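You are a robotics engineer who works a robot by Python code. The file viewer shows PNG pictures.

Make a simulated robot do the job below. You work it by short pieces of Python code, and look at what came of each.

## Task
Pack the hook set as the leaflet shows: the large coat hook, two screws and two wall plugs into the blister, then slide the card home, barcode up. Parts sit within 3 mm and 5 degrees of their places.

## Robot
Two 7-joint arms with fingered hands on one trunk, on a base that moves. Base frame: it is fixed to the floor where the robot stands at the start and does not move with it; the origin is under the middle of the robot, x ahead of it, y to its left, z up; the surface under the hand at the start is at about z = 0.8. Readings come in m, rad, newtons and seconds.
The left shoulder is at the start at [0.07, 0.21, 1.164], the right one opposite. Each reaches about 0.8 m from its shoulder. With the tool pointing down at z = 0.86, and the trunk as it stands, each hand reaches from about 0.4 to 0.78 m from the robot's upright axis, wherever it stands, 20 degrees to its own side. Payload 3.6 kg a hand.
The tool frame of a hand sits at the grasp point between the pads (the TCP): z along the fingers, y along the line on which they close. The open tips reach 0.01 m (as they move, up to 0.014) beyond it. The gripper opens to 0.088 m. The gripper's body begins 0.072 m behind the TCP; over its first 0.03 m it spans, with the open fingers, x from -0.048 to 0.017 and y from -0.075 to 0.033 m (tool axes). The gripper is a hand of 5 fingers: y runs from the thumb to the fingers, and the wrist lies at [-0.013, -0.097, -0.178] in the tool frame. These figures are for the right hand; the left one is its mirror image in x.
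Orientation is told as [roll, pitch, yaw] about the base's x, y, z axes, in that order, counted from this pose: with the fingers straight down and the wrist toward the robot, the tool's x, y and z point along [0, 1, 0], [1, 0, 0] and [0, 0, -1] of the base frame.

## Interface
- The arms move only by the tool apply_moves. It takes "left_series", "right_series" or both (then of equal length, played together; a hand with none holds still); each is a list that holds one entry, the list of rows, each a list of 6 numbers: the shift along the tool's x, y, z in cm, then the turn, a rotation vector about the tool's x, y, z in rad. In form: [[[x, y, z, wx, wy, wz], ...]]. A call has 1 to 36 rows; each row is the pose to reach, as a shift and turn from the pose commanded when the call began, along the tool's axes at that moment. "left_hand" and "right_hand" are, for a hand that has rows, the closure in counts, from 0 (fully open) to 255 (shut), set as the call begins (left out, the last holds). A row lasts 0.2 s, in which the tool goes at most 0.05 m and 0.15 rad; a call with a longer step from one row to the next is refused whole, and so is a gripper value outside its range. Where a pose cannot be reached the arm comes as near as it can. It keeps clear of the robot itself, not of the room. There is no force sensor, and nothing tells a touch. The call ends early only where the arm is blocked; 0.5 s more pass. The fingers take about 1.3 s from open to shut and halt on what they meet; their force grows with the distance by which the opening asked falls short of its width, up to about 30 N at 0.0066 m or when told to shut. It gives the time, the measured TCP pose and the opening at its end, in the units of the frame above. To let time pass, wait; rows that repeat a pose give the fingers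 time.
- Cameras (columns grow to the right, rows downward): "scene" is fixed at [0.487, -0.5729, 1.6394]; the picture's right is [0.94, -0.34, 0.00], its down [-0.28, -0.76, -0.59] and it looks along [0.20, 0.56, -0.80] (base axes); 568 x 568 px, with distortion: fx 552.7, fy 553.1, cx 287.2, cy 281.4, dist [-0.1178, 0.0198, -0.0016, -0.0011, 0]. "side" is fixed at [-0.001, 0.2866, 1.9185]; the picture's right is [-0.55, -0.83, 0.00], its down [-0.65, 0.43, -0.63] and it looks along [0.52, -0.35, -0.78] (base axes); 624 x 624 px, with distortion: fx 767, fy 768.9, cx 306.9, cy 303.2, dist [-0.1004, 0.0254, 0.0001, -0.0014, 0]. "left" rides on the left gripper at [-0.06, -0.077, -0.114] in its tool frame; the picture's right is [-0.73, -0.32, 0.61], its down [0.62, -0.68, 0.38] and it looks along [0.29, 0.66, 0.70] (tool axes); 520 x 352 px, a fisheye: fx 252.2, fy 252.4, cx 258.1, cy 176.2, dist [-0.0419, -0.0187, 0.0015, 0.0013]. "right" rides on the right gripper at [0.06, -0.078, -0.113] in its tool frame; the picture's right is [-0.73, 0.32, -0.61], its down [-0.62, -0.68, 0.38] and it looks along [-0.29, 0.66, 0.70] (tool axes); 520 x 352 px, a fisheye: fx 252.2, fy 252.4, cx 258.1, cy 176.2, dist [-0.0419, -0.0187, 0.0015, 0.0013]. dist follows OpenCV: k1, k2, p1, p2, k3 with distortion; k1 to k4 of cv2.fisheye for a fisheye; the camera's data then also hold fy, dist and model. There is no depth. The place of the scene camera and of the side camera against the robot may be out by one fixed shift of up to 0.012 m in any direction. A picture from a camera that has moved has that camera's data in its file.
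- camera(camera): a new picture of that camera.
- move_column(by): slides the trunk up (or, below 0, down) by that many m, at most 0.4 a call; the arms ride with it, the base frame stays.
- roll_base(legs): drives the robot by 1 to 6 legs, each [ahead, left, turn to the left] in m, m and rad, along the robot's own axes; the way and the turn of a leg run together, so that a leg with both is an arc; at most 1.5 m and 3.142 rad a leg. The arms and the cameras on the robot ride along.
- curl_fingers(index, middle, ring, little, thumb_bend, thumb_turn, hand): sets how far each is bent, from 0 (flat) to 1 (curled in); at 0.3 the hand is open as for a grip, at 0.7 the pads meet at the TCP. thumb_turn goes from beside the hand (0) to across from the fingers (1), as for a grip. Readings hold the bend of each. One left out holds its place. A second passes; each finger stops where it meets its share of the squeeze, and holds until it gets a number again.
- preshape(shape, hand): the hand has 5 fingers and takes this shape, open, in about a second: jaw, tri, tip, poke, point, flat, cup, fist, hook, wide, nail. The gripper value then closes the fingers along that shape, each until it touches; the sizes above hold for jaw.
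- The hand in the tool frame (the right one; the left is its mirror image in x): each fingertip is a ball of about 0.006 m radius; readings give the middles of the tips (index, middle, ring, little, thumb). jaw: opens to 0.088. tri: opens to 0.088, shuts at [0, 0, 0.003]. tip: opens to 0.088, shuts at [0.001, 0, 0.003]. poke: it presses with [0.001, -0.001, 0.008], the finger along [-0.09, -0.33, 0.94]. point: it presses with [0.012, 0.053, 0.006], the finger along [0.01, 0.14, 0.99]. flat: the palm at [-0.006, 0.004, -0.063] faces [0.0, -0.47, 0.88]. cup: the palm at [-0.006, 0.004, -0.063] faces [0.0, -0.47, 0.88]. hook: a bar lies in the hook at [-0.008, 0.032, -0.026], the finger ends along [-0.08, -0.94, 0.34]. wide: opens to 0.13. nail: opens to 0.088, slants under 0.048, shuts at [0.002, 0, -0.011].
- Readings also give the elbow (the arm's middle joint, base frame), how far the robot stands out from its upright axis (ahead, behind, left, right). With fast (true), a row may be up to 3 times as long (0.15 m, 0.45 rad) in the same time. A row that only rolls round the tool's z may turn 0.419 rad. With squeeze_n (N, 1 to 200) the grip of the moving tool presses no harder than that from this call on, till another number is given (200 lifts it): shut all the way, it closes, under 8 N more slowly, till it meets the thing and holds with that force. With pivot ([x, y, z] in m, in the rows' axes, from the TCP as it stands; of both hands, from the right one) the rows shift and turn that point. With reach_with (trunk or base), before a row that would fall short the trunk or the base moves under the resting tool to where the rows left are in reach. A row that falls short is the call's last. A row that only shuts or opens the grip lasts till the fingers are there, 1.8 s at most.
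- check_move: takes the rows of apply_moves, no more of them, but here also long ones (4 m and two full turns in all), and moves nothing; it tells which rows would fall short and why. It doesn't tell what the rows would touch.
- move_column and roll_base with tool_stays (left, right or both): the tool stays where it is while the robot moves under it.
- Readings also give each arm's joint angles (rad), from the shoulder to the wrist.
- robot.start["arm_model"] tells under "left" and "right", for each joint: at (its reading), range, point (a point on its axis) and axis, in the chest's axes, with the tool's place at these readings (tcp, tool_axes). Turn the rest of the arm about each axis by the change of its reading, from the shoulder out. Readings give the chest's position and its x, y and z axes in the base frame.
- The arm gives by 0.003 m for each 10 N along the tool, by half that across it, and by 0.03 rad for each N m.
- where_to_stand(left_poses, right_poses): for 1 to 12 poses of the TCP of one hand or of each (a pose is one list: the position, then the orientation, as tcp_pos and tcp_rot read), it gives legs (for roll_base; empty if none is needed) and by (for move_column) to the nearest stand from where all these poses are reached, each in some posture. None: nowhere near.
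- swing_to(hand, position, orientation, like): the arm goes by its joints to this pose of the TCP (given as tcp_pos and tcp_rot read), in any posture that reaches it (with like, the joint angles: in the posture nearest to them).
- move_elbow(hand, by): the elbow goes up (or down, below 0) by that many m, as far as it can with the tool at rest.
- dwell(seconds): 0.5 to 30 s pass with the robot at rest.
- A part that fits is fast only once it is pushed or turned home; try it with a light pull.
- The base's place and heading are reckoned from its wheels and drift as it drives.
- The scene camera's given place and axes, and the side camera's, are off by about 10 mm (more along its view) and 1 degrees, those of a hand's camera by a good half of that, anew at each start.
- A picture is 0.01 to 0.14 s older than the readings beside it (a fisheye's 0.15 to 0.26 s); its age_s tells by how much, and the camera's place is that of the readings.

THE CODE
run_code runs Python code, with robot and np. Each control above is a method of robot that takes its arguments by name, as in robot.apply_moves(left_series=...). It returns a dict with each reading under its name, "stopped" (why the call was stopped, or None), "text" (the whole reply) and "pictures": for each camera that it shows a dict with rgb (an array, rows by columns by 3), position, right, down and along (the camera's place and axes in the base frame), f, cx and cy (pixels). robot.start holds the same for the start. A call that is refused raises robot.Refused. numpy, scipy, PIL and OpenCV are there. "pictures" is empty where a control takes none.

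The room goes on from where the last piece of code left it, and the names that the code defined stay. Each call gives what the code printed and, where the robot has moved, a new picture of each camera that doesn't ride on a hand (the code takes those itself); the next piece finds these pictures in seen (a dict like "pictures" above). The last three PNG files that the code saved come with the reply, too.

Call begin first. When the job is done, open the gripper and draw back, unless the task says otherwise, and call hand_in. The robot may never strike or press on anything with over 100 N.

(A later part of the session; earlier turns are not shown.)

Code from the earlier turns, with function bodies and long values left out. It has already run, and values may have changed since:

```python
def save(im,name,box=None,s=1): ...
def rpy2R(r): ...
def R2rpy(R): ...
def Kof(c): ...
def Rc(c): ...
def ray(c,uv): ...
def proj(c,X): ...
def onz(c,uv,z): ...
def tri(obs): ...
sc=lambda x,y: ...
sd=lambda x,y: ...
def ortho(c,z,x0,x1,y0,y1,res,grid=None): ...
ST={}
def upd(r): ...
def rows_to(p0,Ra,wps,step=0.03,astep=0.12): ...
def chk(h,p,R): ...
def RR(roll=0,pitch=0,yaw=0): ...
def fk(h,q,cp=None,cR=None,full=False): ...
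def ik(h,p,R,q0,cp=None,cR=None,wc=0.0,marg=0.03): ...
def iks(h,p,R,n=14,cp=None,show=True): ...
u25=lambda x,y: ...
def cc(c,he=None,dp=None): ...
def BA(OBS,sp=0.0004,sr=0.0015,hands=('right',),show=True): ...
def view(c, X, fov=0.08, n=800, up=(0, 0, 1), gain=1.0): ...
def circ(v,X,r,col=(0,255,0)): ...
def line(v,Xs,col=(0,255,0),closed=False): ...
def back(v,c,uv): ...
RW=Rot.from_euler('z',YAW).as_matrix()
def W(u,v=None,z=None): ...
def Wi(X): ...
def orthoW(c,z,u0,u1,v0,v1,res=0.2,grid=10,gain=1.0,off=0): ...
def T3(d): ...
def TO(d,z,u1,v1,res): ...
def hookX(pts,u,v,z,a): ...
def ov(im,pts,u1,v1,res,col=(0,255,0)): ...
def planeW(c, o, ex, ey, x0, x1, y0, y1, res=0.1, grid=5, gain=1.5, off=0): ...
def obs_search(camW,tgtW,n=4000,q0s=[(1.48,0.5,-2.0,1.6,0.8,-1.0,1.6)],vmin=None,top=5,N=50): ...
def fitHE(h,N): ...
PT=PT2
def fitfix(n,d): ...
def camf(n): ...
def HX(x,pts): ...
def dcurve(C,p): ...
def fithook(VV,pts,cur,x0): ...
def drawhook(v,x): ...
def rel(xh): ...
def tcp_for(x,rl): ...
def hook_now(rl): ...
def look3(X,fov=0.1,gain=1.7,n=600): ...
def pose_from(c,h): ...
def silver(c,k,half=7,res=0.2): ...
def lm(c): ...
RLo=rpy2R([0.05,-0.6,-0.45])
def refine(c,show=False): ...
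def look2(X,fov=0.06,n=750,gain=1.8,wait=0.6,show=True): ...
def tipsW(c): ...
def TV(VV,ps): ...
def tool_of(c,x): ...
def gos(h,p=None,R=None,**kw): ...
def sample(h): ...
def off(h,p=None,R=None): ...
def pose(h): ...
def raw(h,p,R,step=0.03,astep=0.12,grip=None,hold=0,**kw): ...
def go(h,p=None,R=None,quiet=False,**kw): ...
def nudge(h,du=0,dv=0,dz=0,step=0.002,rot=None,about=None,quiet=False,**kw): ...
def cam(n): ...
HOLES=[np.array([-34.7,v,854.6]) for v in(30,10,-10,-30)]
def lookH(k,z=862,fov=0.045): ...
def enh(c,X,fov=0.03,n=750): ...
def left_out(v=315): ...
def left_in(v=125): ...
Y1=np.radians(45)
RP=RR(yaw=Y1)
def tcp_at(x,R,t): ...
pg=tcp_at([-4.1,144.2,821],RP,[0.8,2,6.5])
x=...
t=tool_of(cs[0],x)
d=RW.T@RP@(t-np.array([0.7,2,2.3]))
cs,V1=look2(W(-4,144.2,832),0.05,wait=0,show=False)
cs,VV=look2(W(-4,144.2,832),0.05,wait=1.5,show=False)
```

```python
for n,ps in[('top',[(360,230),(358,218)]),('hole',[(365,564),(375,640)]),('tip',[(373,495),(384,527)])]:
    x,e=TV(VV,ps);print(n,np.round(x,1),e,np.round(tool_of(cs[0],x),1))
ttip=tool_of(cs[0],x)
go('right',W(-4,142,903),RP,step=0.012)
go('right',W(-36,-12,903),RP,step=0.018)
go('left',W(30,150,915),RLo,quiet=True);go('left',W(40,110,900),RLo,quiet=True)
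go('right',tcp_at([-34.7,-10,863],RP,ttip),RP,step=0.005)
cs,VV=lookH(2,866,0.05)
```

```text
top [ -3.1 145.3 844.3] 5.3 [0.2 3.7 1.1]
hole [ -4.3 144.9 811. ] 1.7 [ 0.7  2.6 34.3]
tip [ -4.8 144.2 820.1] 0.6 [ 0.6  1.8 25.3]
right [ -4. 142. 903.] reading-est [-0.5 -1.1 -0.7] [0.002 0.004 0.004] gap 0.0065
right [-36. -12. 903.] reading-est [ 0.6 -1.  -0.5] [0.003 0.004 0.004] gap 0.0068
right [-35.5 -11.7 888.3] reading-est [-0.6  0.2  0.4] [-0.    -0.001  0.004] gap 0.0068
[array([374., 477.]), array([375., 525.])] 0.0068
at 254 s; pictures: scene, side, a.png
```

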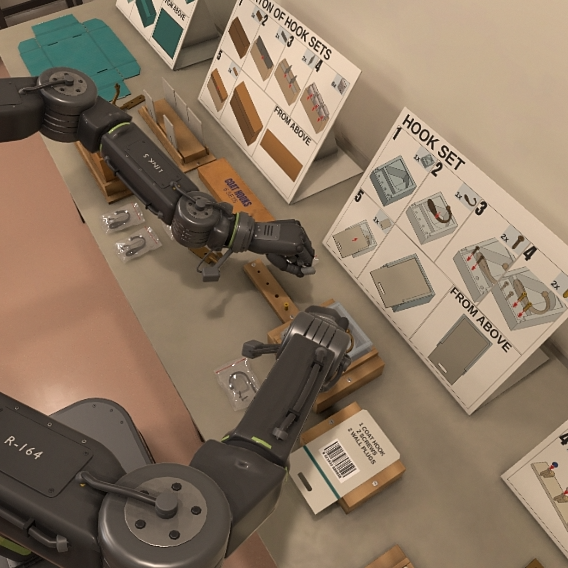

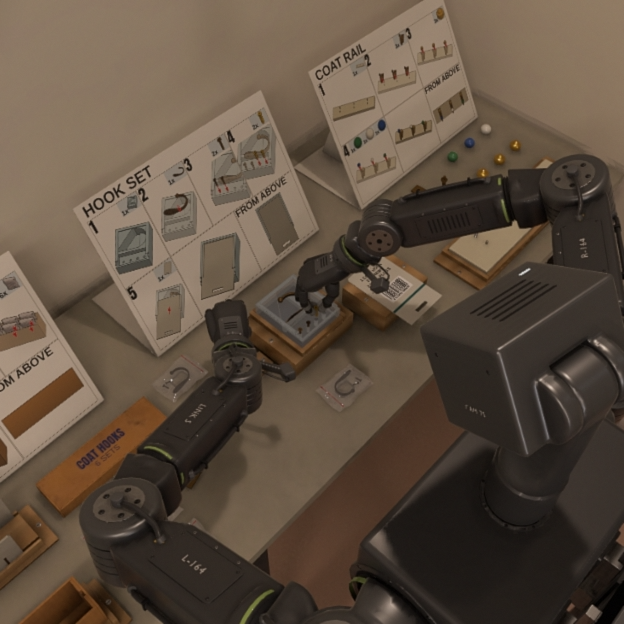

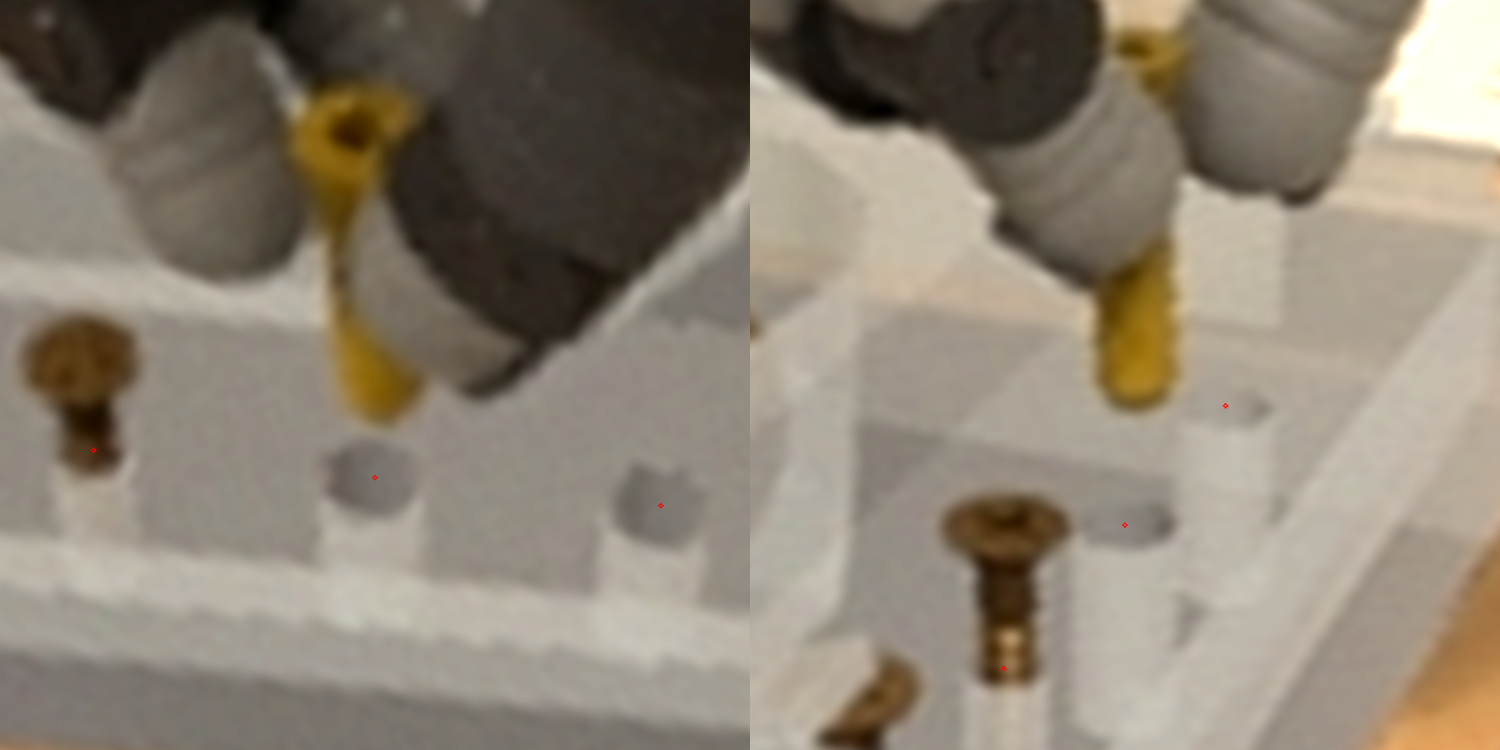

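```python
def align(VV,k,top,tip,hole,h=2.0,g=0.9,step=0.003):
    o=[proj(v,W(HOLES[k]))[0]-np.array(p) for v,p in zip(VV,hole)]
    a,e1=TV(VV,[np.array(p)+q for p,q in zip(top,o)]);b,e2=TV(VV,[np.array(p)+q for p,q in zip(tip,o)])
    ax=(b-a)/np.linalg.norm(b-a);rot=np.cross(ax,[0,0,-1])*g;d=HOLES[k]+[0,0,h]-b
    print('top',a,e1,'tip',b,e2,'axis',ax,'d',d)
    nudge('right',d[0],d[1],0,rot=rot,about=b,astep=0.05,step=step);nudge('right',0,0,d[2],step=step)
align(VV,2,[(352,128),(386,48)],[(382,398),(386,395)],[(372,477),(375,523)])
cs,VV=lookH(2,863,0.045)
```

```text
top [-35.5766  -8.8834 889.4665] 7.4 tip [-35.1808 -10.7318 864.1333] 0.4 axis [ 0.0156 -0.0728 -0.9972] d [ 0.4808  0.7318 -7.5333]
right [-34.7 -12.5 888.2] reading-est [ 0.9 -0.1 -0.2] gap 0.0068
right [-34.5 -12.5 880.6] reading-est [ 0.8  0.1 -0.5] gap 0.0068
[array([375., 460.]), array([374., 497.])] 0.0068
at 256 s; pictures: scene, side, a.png
```

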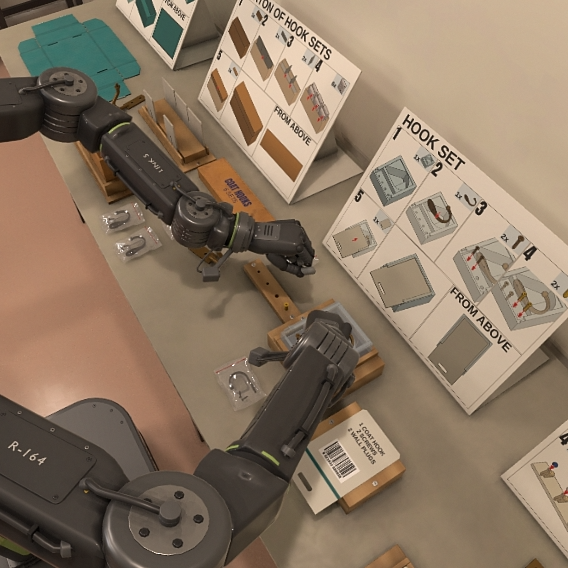

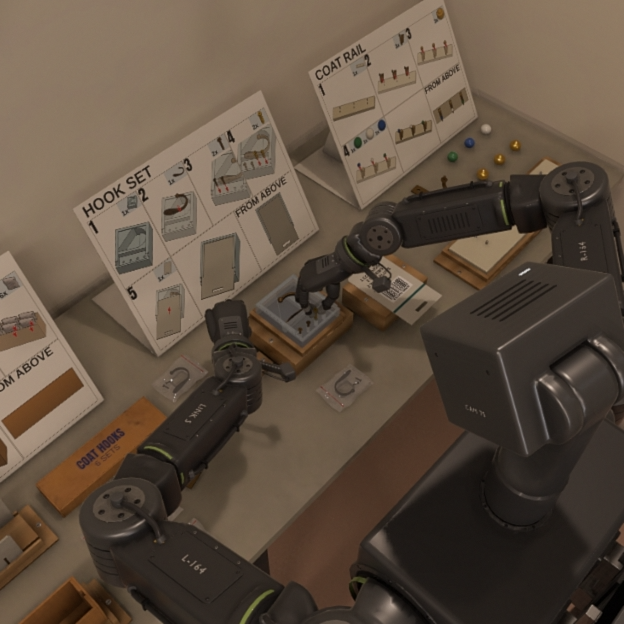

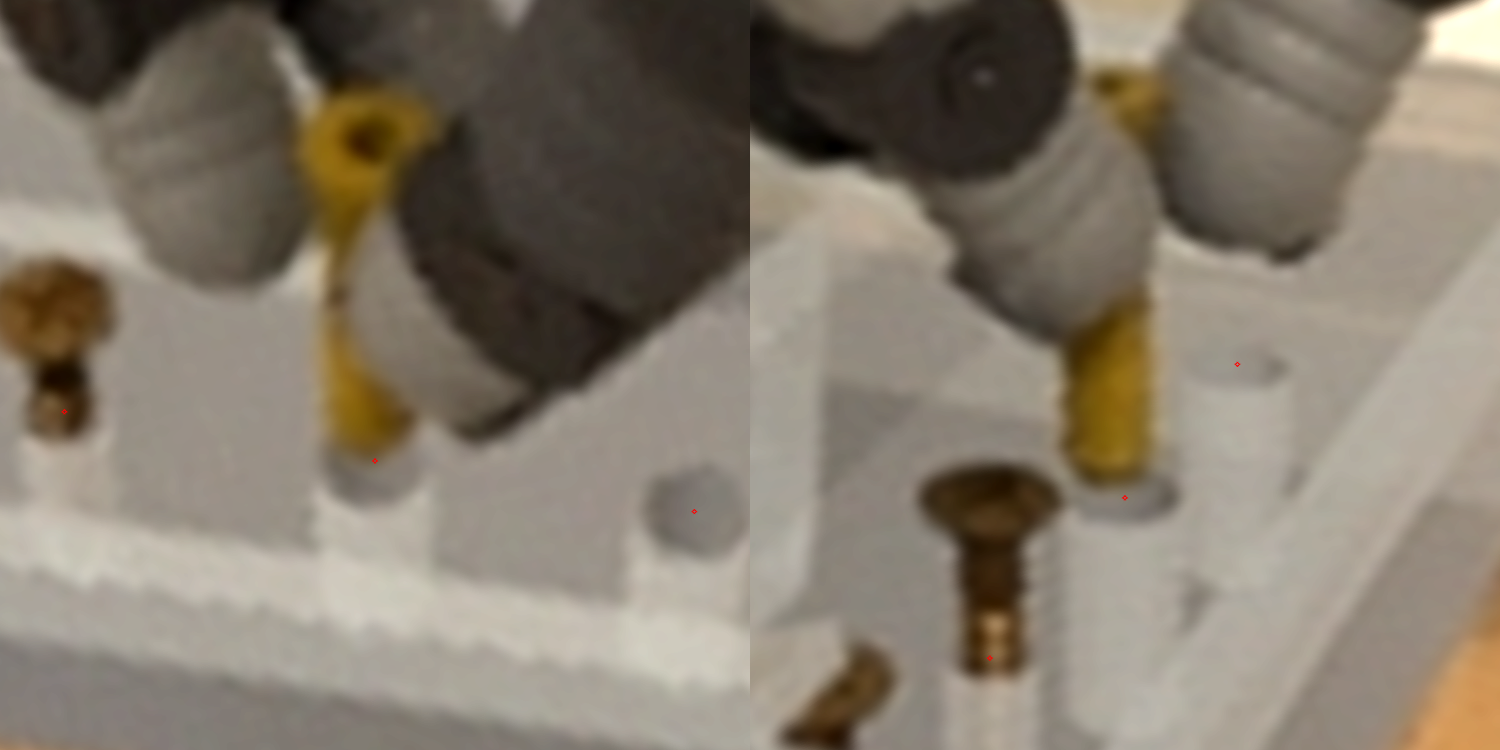

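```python
nudge('right',-1.1,-0.4,0)
cs,V1=look2(W(-34.7,-10,863),0.045,wait=0.5,show=False)
nudge('right',0,0,-4.5,step=0.001)
cs,VV=look2(W(-34.7,-10,863),0.045,wait=0.5,show=False)
save(np.vstack([np.hstack([v['rgb'][50:650] for v in V1]),np.hstack([v['rgb'][50:650] for v in VV])]),'a.png')
```

```text
right [-35.6 -12.8 880.6] reading-est [-0.1  0.5 -0.4] gap 0.0068
right [-35.8 -12.8 876.2] reading-est [-1.   0.1  0.7] gap 0.0068
at 259 s; pictures: scene, side, a.png
```

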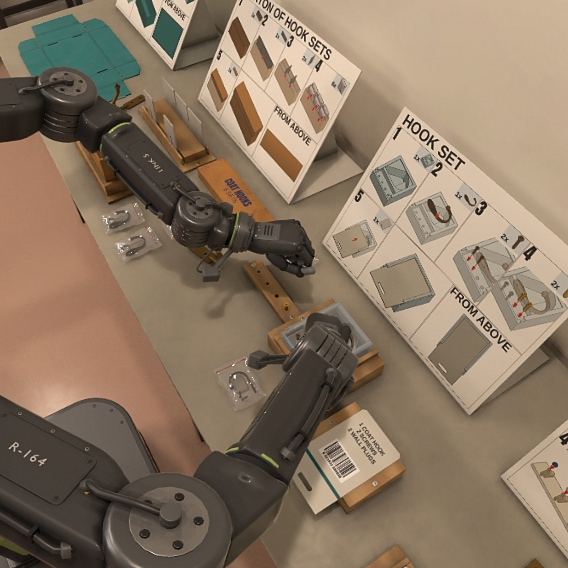

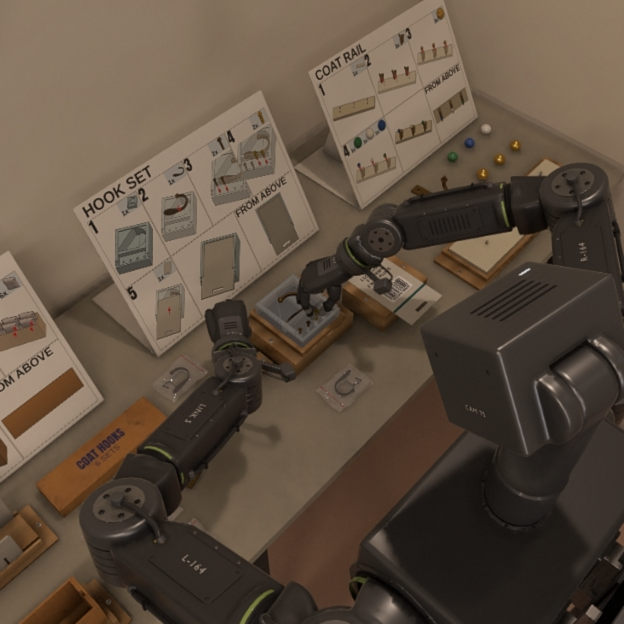

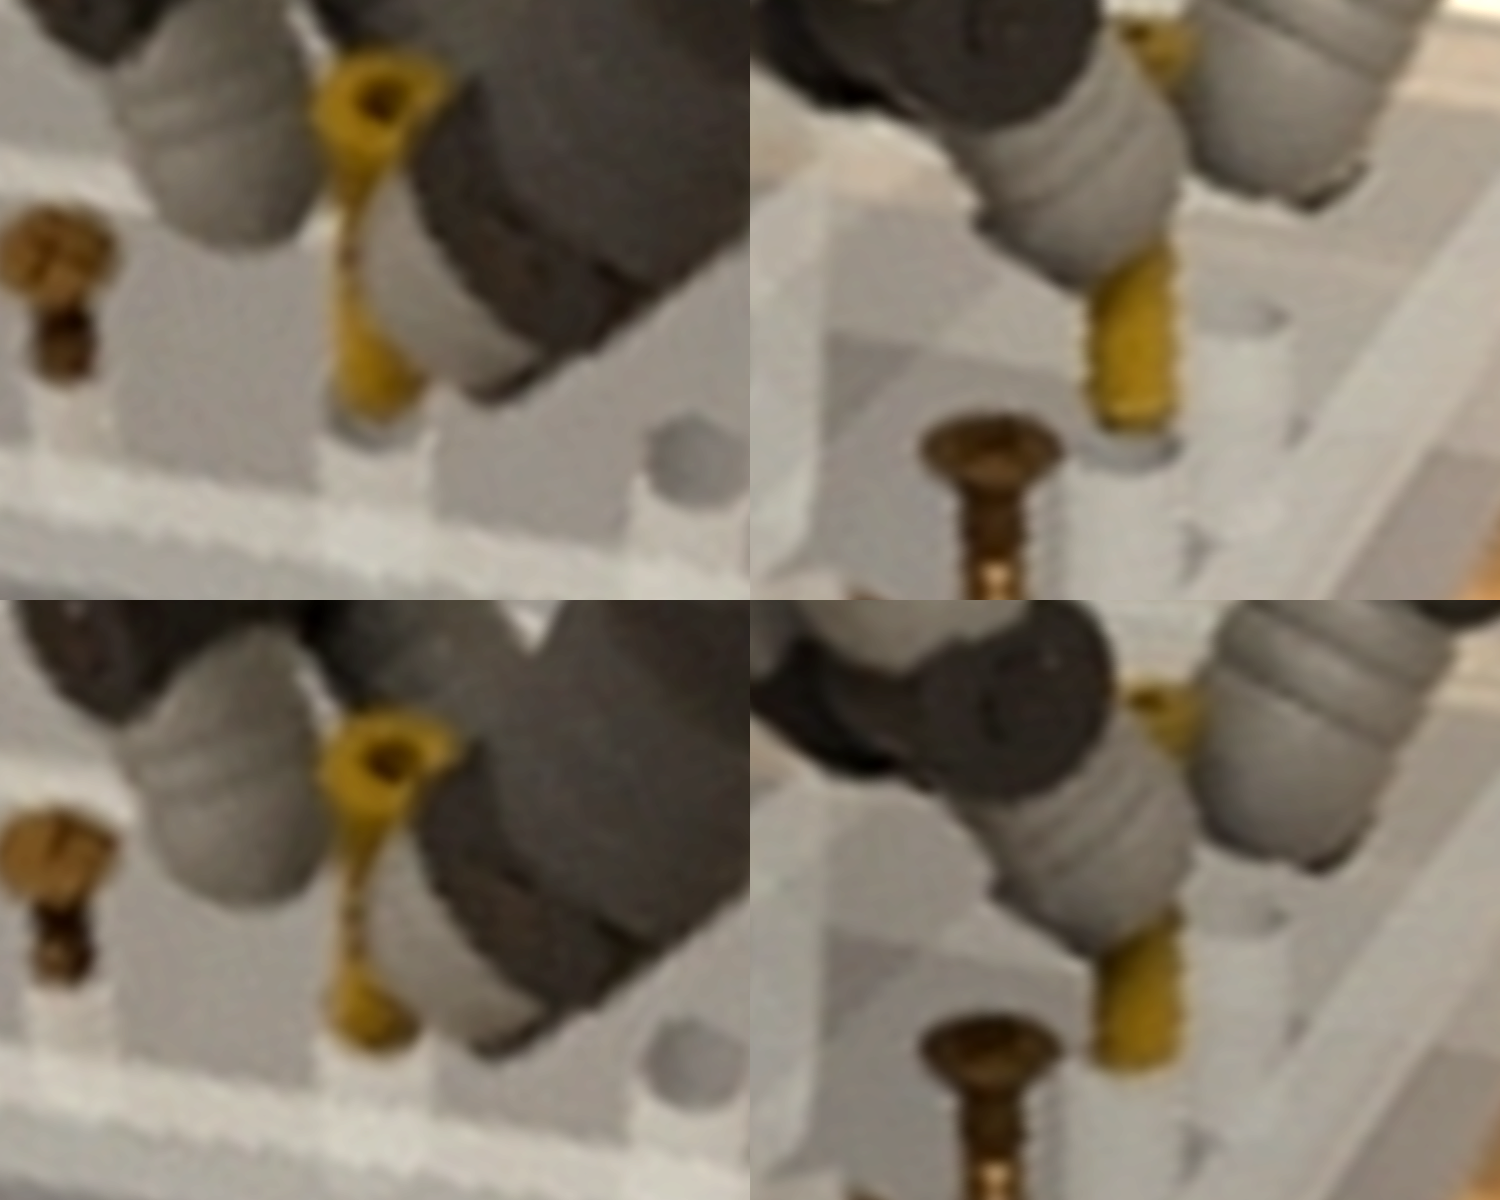

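```python
nudge('right',0.9,0.7,-3,step=0.001)
nudge('right',0,0,-3,step=0.001)
cs,VV=look2(W(-34.7,-10,861),0.045,wait=0.5,show=False);print(ST['right_fingertips'])
save(np.hstack([v['rgb'][50:650] for v in VV]),'a.png')
```

```text
right [-34.8 -12.2 873.2] reading-est [ 0.1 -0.6  0.2] gap 0.0068
right [-34.9 -12.1 870.4] reading-est [-0.5  0.5  2.2] gap 0.0064
[[0.007, 0.0065, 0.0024], [-0.0075, 0.006, 0.0019], [-0.0212, -0.0053, -0.051], [-0.0312, -0.0059, -0.056], [0.0006, -0.007, 0.0004]]
at 261 s; pictures: scene, side, a.png
```

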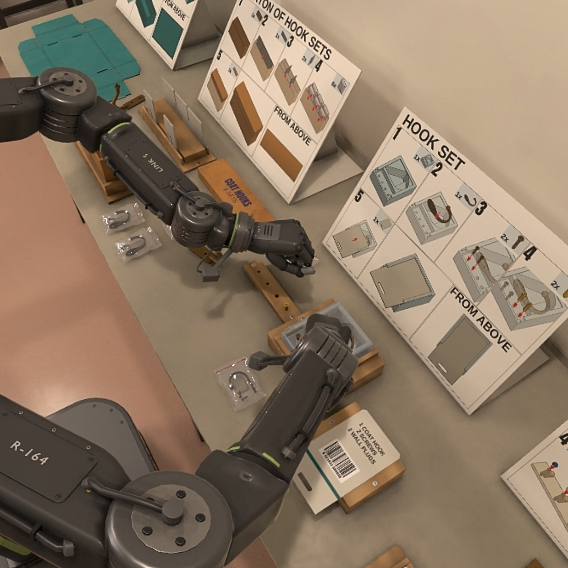

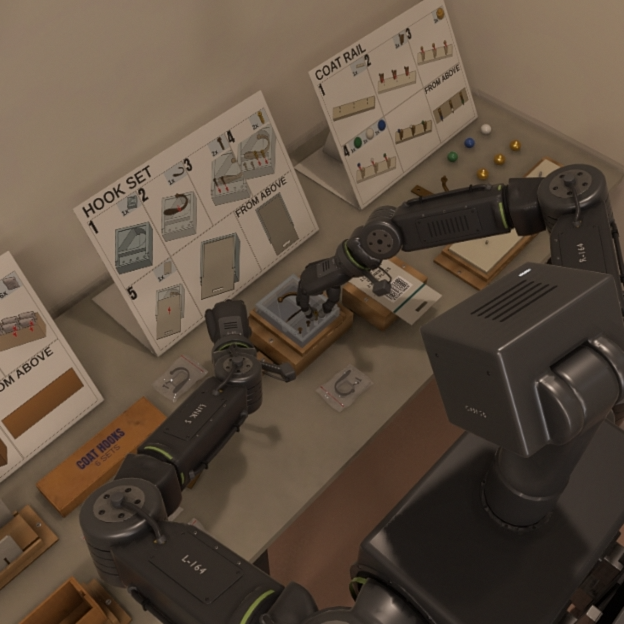

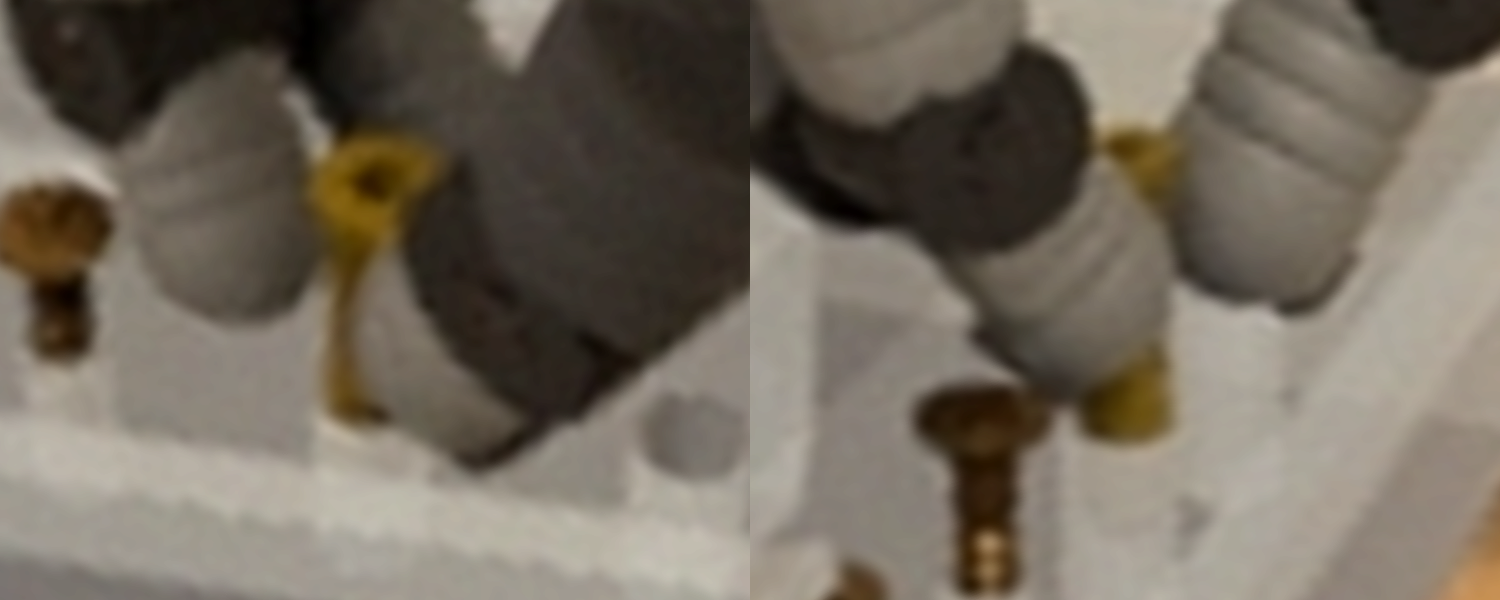

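```python
nudge('right',0,0,2.5,step=0.0012,grip=229,hold=3)
cs,V1=look2(W(-34.7,-10,861),0.05,wait=0.5,show=False)
save(np.hstack([v['rgb'][50:650] for v in V1]),'a.png');print(ST['right_fingertips'])
```

```text
right [-35.  -12.3 873. ] reading-est [-0.8 -1.2  0.8] gap 0.0083
[[0.007, 0.0101, 0.0033], [-0.0072, 0.0091, 0.0031], [-0.0208, -0.0065, -0.0476], [-0.0297, -0.0077, -0.0523], [-0.0004, -0.0115, 0.0033]]
at 264 s; pictures: scene, side, a.png
```

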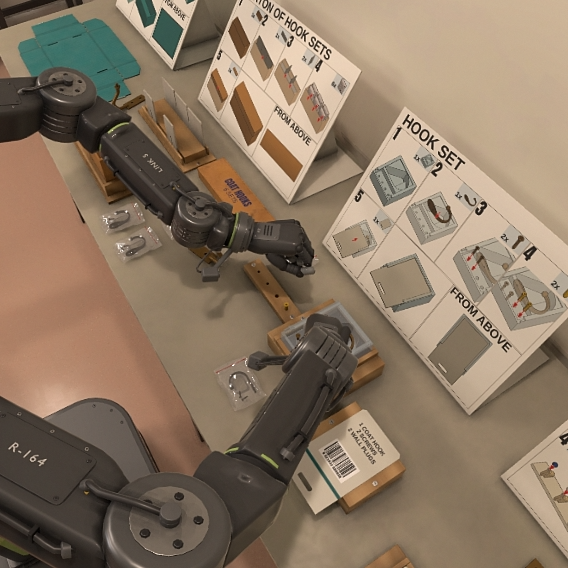

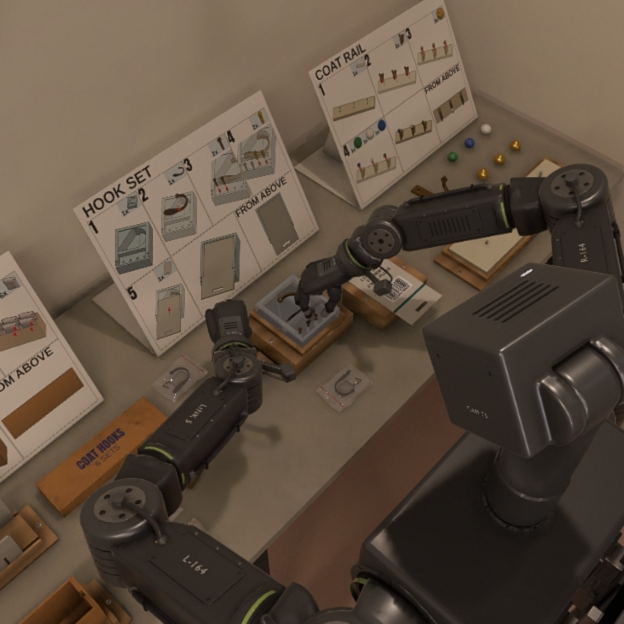

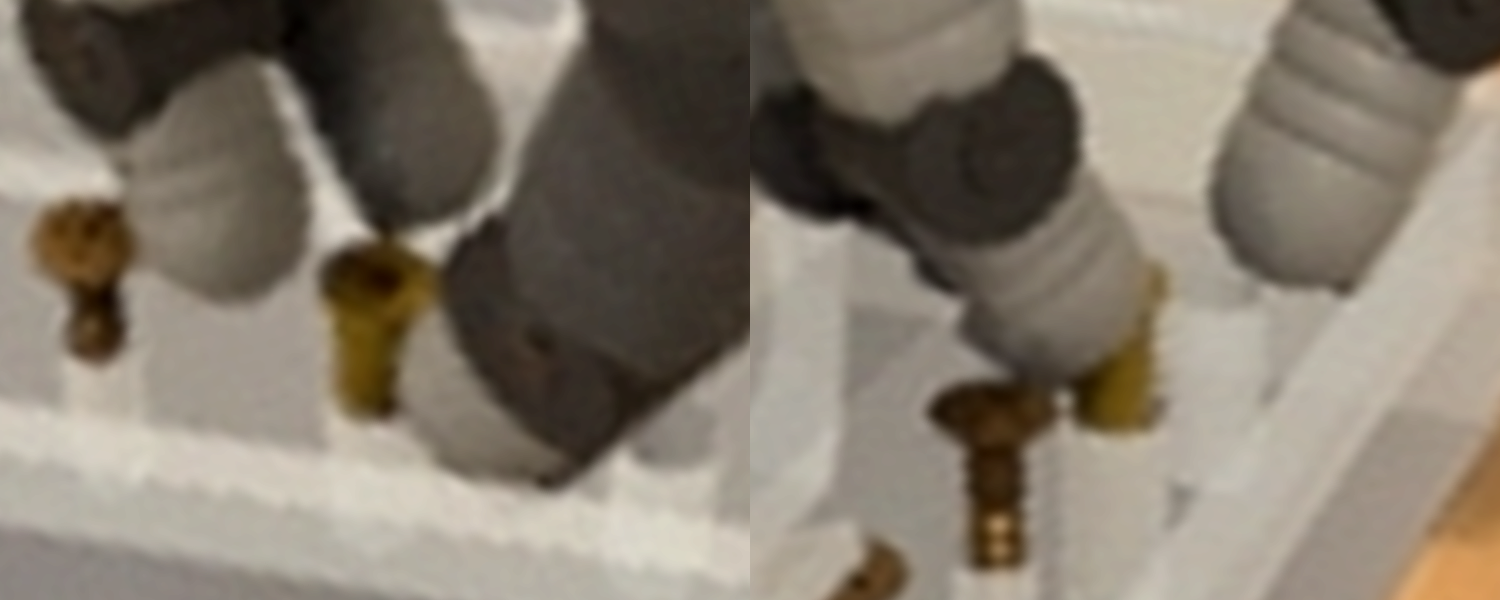

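```python
nudge('right',0,0,10,step=0.003);nudge('right',0,0,20,step=0.008)
cs,V0=look2(W(-34.7,-10,861),0.06,wait=0.5,show=False)
go('left',W(30,150,925),RLo,quiet=True);go('left',W(35,255,905),RLo,quiet=True)
RP=RR(yaw=np.radians(32))
pg=tcp_at([-4.1+1.0,112.2-0.3,821],RP,[0.7,2,6.5]);print(Wi(pg))
go('right',pg+[0,0,0.075],RP,grip=210)
go('right',pg+[0,0,0.018],RP,step=0.012)
cs,VV=look2(W(-4,112.2,830),0.06);print(ST['right_fingertips'],Wi(cs[0]['tp']+cs[0].get('dp',np.zeros(6))[:3]),ST['right_joint angles'])
for v in VV:circ(v,PT['P2'],0.0001,(255,0,0))
save(np.hstack([v['rgb'] for v in V0]),'a.png');save(np.hstack([v['rgb'] for v in VV]),'b.png')
```

```text
right [-35.  -12.2 883. ] reading-est [-0.2  1.1  0.3] gap 0.0099
right [-35.  -12.1 902.9] reading-est [-0.1  1.1 -1.1] gap 0.0092
[ -4.4252 110.2465 827.5   ]
right [ -4.4 110.2 902.5] reading-est [-0.2 -0.4  1.1] [ 0.003 -0.003  0.002] gap 0.016
right [ -4.4 110.2 845.5] reading-est [-0.7  0.3  1.2] [ 0.004 -0.005  0.004] gap 0.016
right {'A': array([ 0.4, -1.4]), 'C': array([-0.1, -0.9])}
left {'A': array([ 1.7, -2. ])}
[[0.0082, 0.0141, 0.0025], [-0.0068, 0.0133, 0.0024], [-0.021, -0.006, -0.0455], [-0.0298, -0.0066, -0.0521], [0.0, -0.0139, 0.0015]] [ -4.9172 111.4353 845.6618] [1.552, 0.71, -2.063, 1.684, 0.974, -0.518, 0.798]
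at 273 s; pictures: scene, side, a.png, b.png
```

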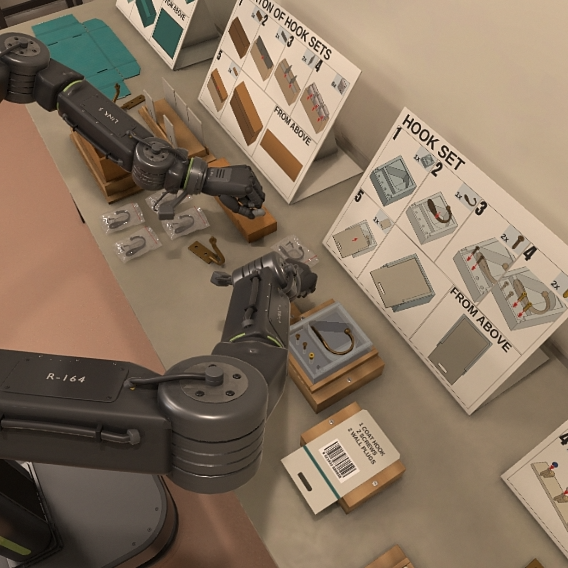

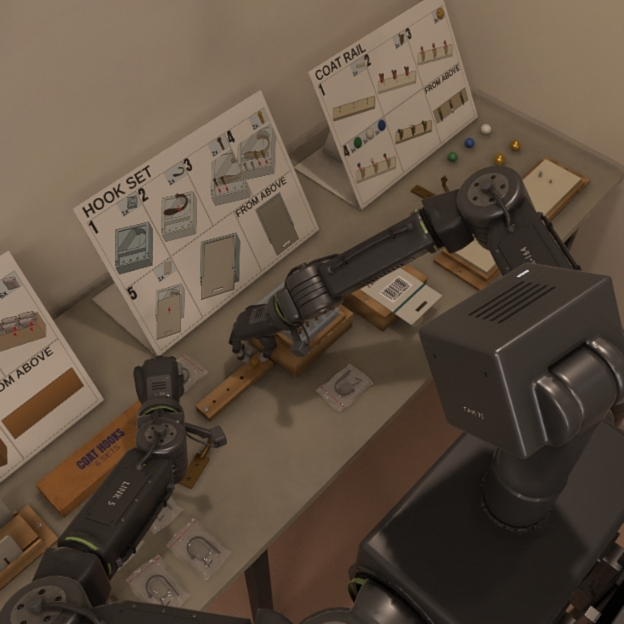

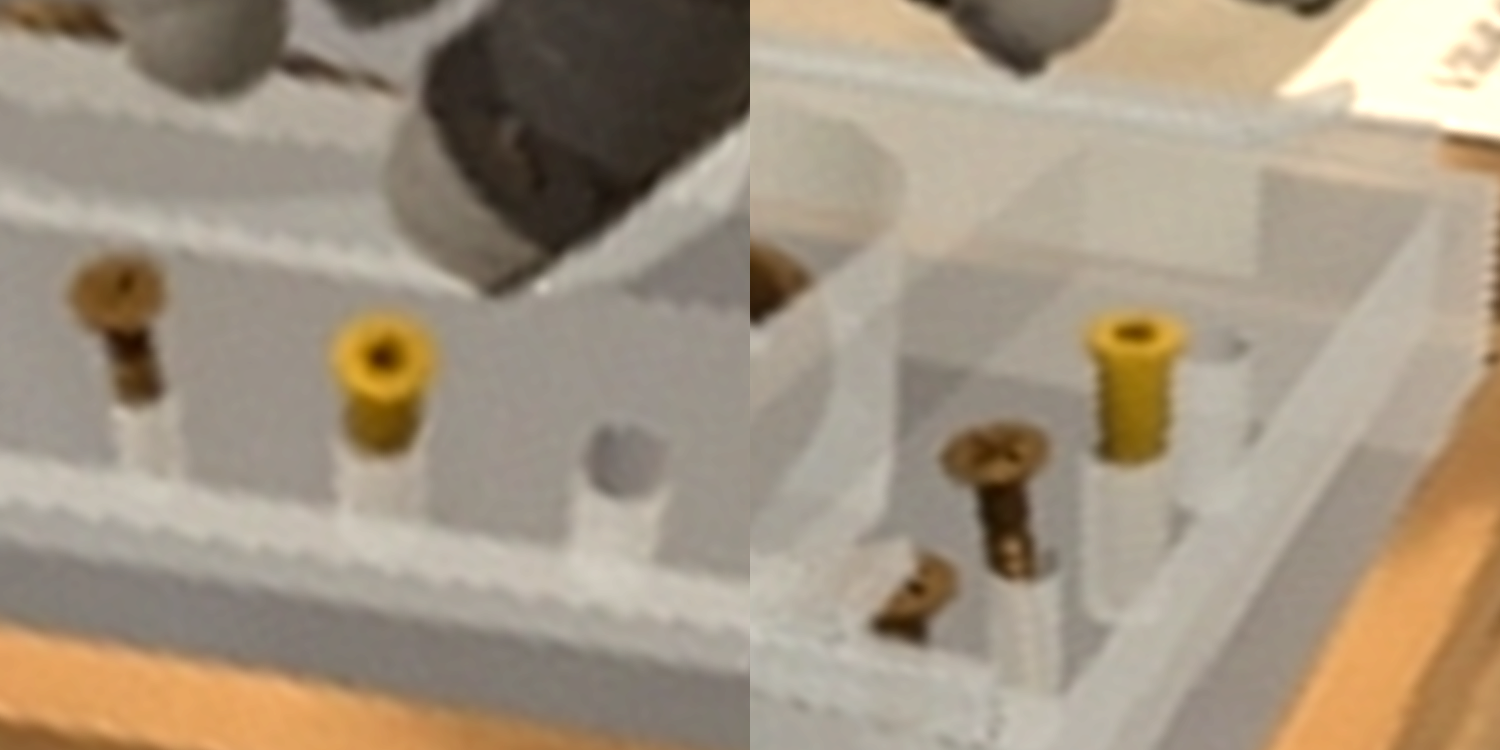

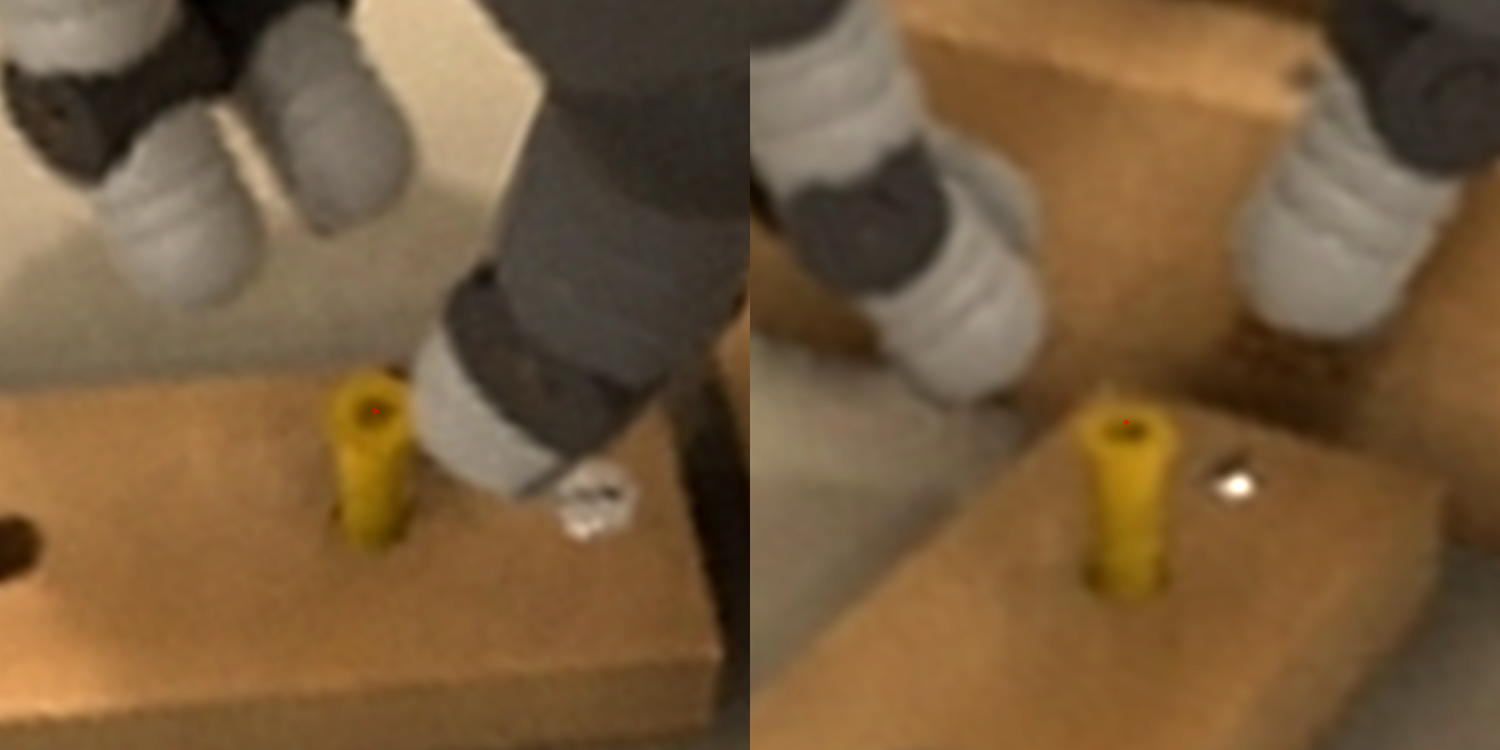

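```python
for n,ps in[('index',[(195,240),(225,335)]),('thumb',[(495,415),(572,262)]),('plug',[(375,412),(378,430)])]:
    x,e=TV(VV,ps);print(n,np.round(x,1),e,np.round(tool_of(cs[0],x),1))
t=tool_of(cs[0],x);d=RW.T@RP@(t-np.array([0.7,2,2.8]));print(d)
nudge('right',d[0],d[1],0);nudge('right',0,0,d[2],step=0.004)
go('right',grip=228,hold=3,squeeze_n=3)
go('right',grip=246,hold=4,squeeze_n=3)
cs,V1=look2(W(-4,112.2,822),0.05,wait=0,show=False);print(ST['right_fingertips'])
nudge('right',0,0,18,step=0.003)
cs,VV=look2(W(-4,112.2,832),0.05,wait=0.5,show=False)
save(np.vstack([np.hstack([v['rgb'][100:700] for v in V1]),np.hstack([v['rgb'][100:700] for v in VV])]),'a.png')
```

```text
index [  2.1 125.6 839.4] 11.1 [ 8.3 13.4  6.3]
thumb [-17.6 104.9 840.4] 0.4 [  1.1 -14.2   5.3]
plug [ -4.1 112.2 825. ] 3.0 [ 0.2  1.  20.7]
[ -0.5294  -0.946  -17.861 ]
right [ -5.  109.6 845.6] reading-est [ 0.1  1.8 -0.2] gap 0.016
right [ -4.9 109.7 827.9] reading-est [1.1 0.8 1.2] gap 0.016
right [ -4.9 109.7 827.9] reading-est [0.9 0.8 1.1] [ 0.003 -0.003  0.003] gap 0.0106
right [ -4.8 109.7 828. ] reading-est [0.8 0.7 1. ] [ 0.003 -0.003  0.003] gap 0.0062
[[0.0072, 0.0075, 0.0028], [-0.0063, 0.0089, 0.0014], [-0.0209, -0.0043, -0.0507], [-0.0311, -0.0055, -0.0552], [-0.0004, -0.0059, 0.0023]]
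right [ -4.8 109.8 845.9] reading-est [ 0.9  1.1 -1.2] gap 0.0056
at 281 s; pictures: scene, side, a.png
```

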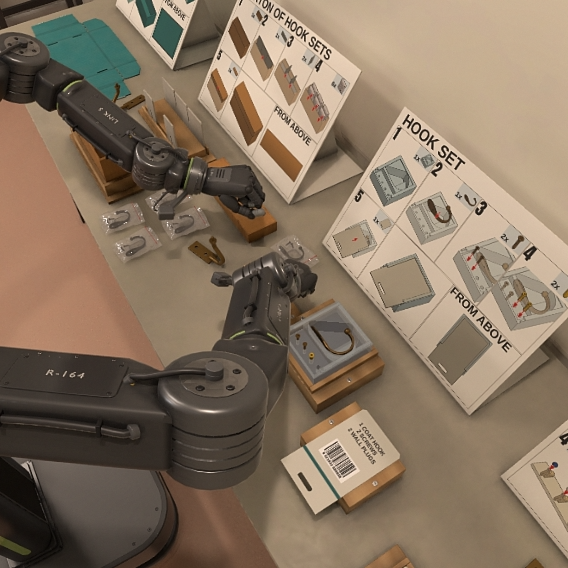

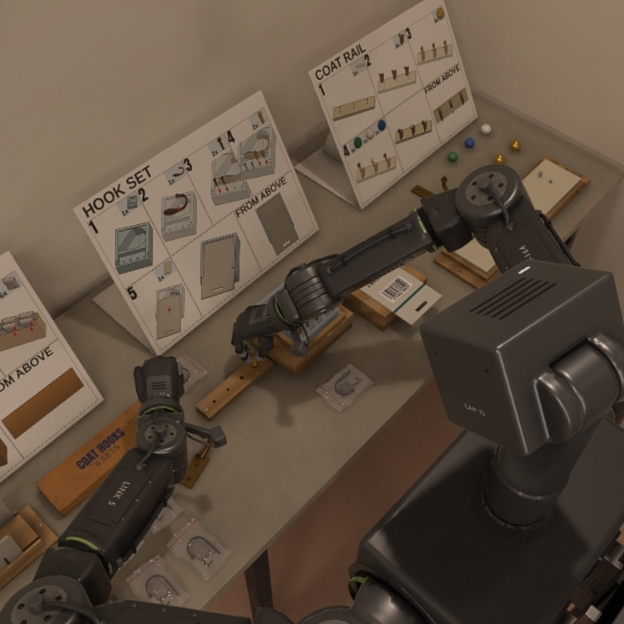

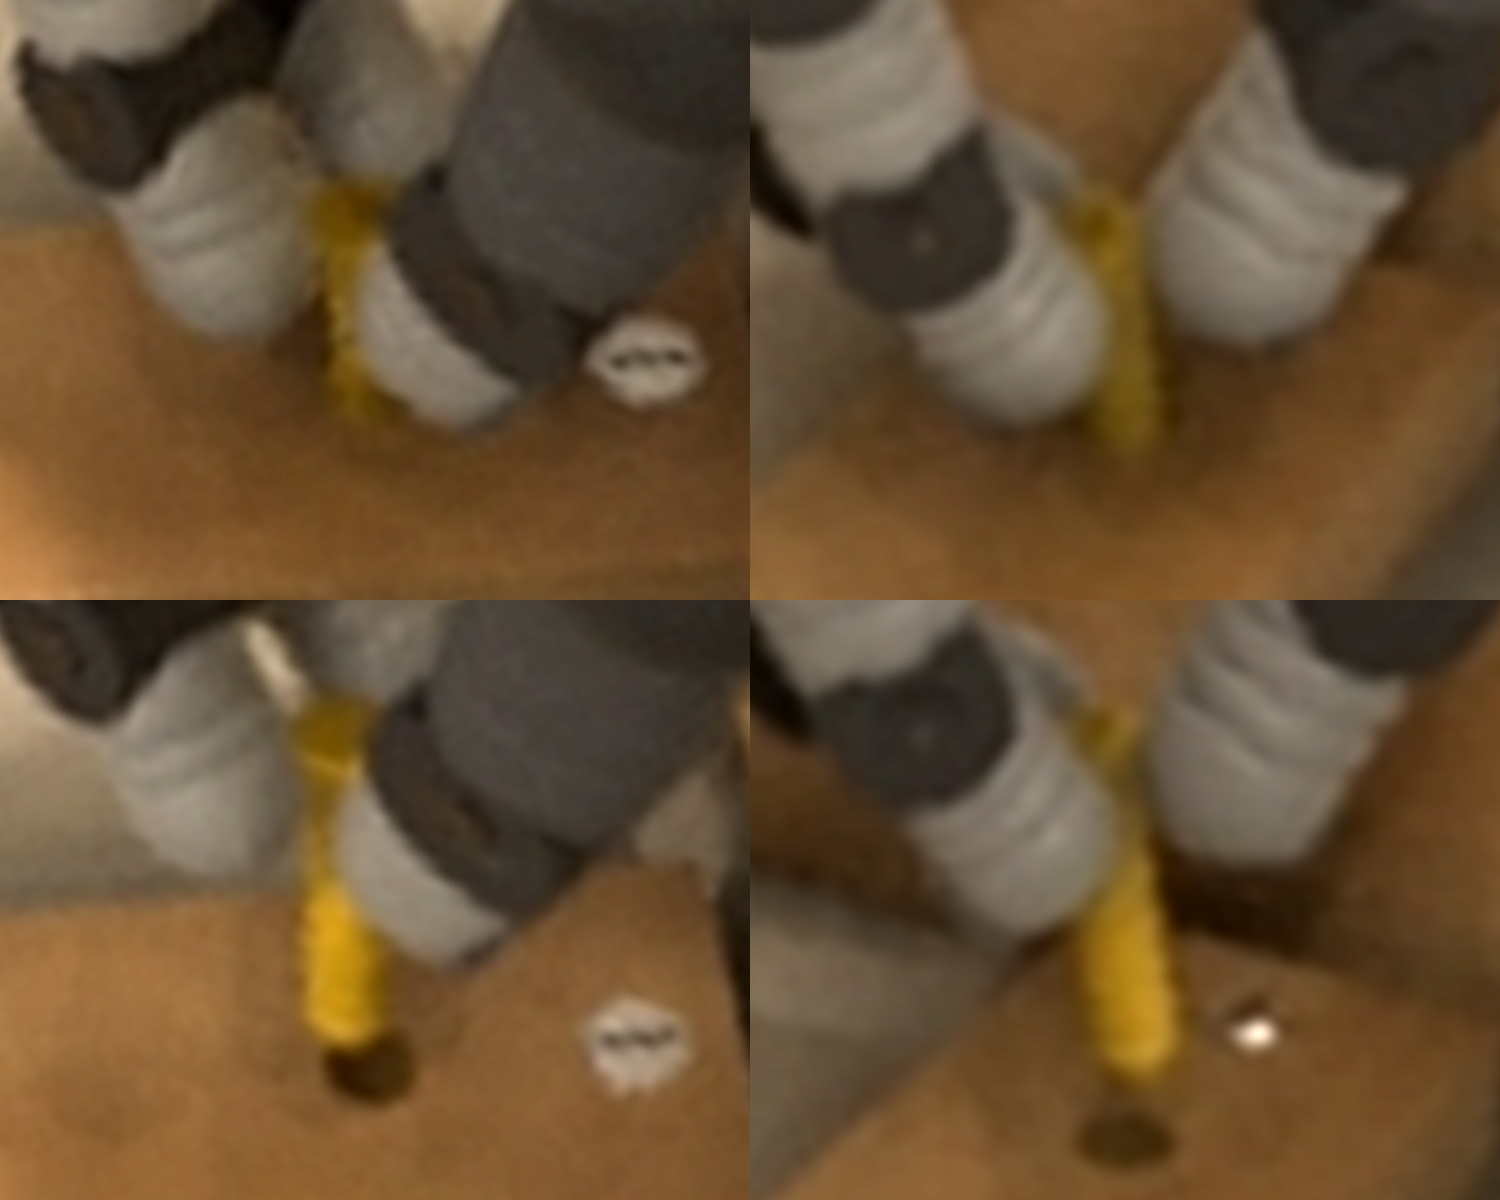

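```python
for n,ps in[('top',[(345,225),(345,228)]),('hole',[(370,568),(375,638)]),('tip',[(343,522),(389,560)])]:
    x,e=TV(VV,ps);print(n,np.round(x,1),e,np.round(tool_of(cs[0],x),1))
ttip=tool_of(cs[0],x)
go('right',W(-4,110,905),RP,step=0.012)
go('right',W(-34,-30,905),RP,step=0.018)
go('left',W(30,150,915),RLo,quiet=True);go('left',W(40,100,903),RLo,quiet=True)
go('right',tcp_at([-34.7,-30,866],RP,ttip),RP,step=0.005)
cs,VV=lookH(3,868,0.05)
```

```text
top [ -2.3 113.9 843.9] 9.2 [0.1 4.1 2. ]
hole [ -4.3 112.6 811. ] 0.9 [ 0.   1.6 34.9]
tip [ -6.5 114.7 819.4] 0.2 [ 3.   0.9 26.4]
right [ -4. 110. 905.] reading-est [ 1.2  0.4 -1.2] [-0.004  0.001  0.005] gap 0.0044
right [-34. -30. 905.] reading-est [-0.1  0.   0.2] [-0.001  0.    -0.003] gap 0.0034
right [-33.9 -33.  892.4] reading-est [-0.2 -0.5 -0.6] [-0.001  0.001 -0.003] gap 0.0042
[array([374., 492.]), array([375., 552.])] 0.0042
at 289 s; pictures: scene, side, a.png
```

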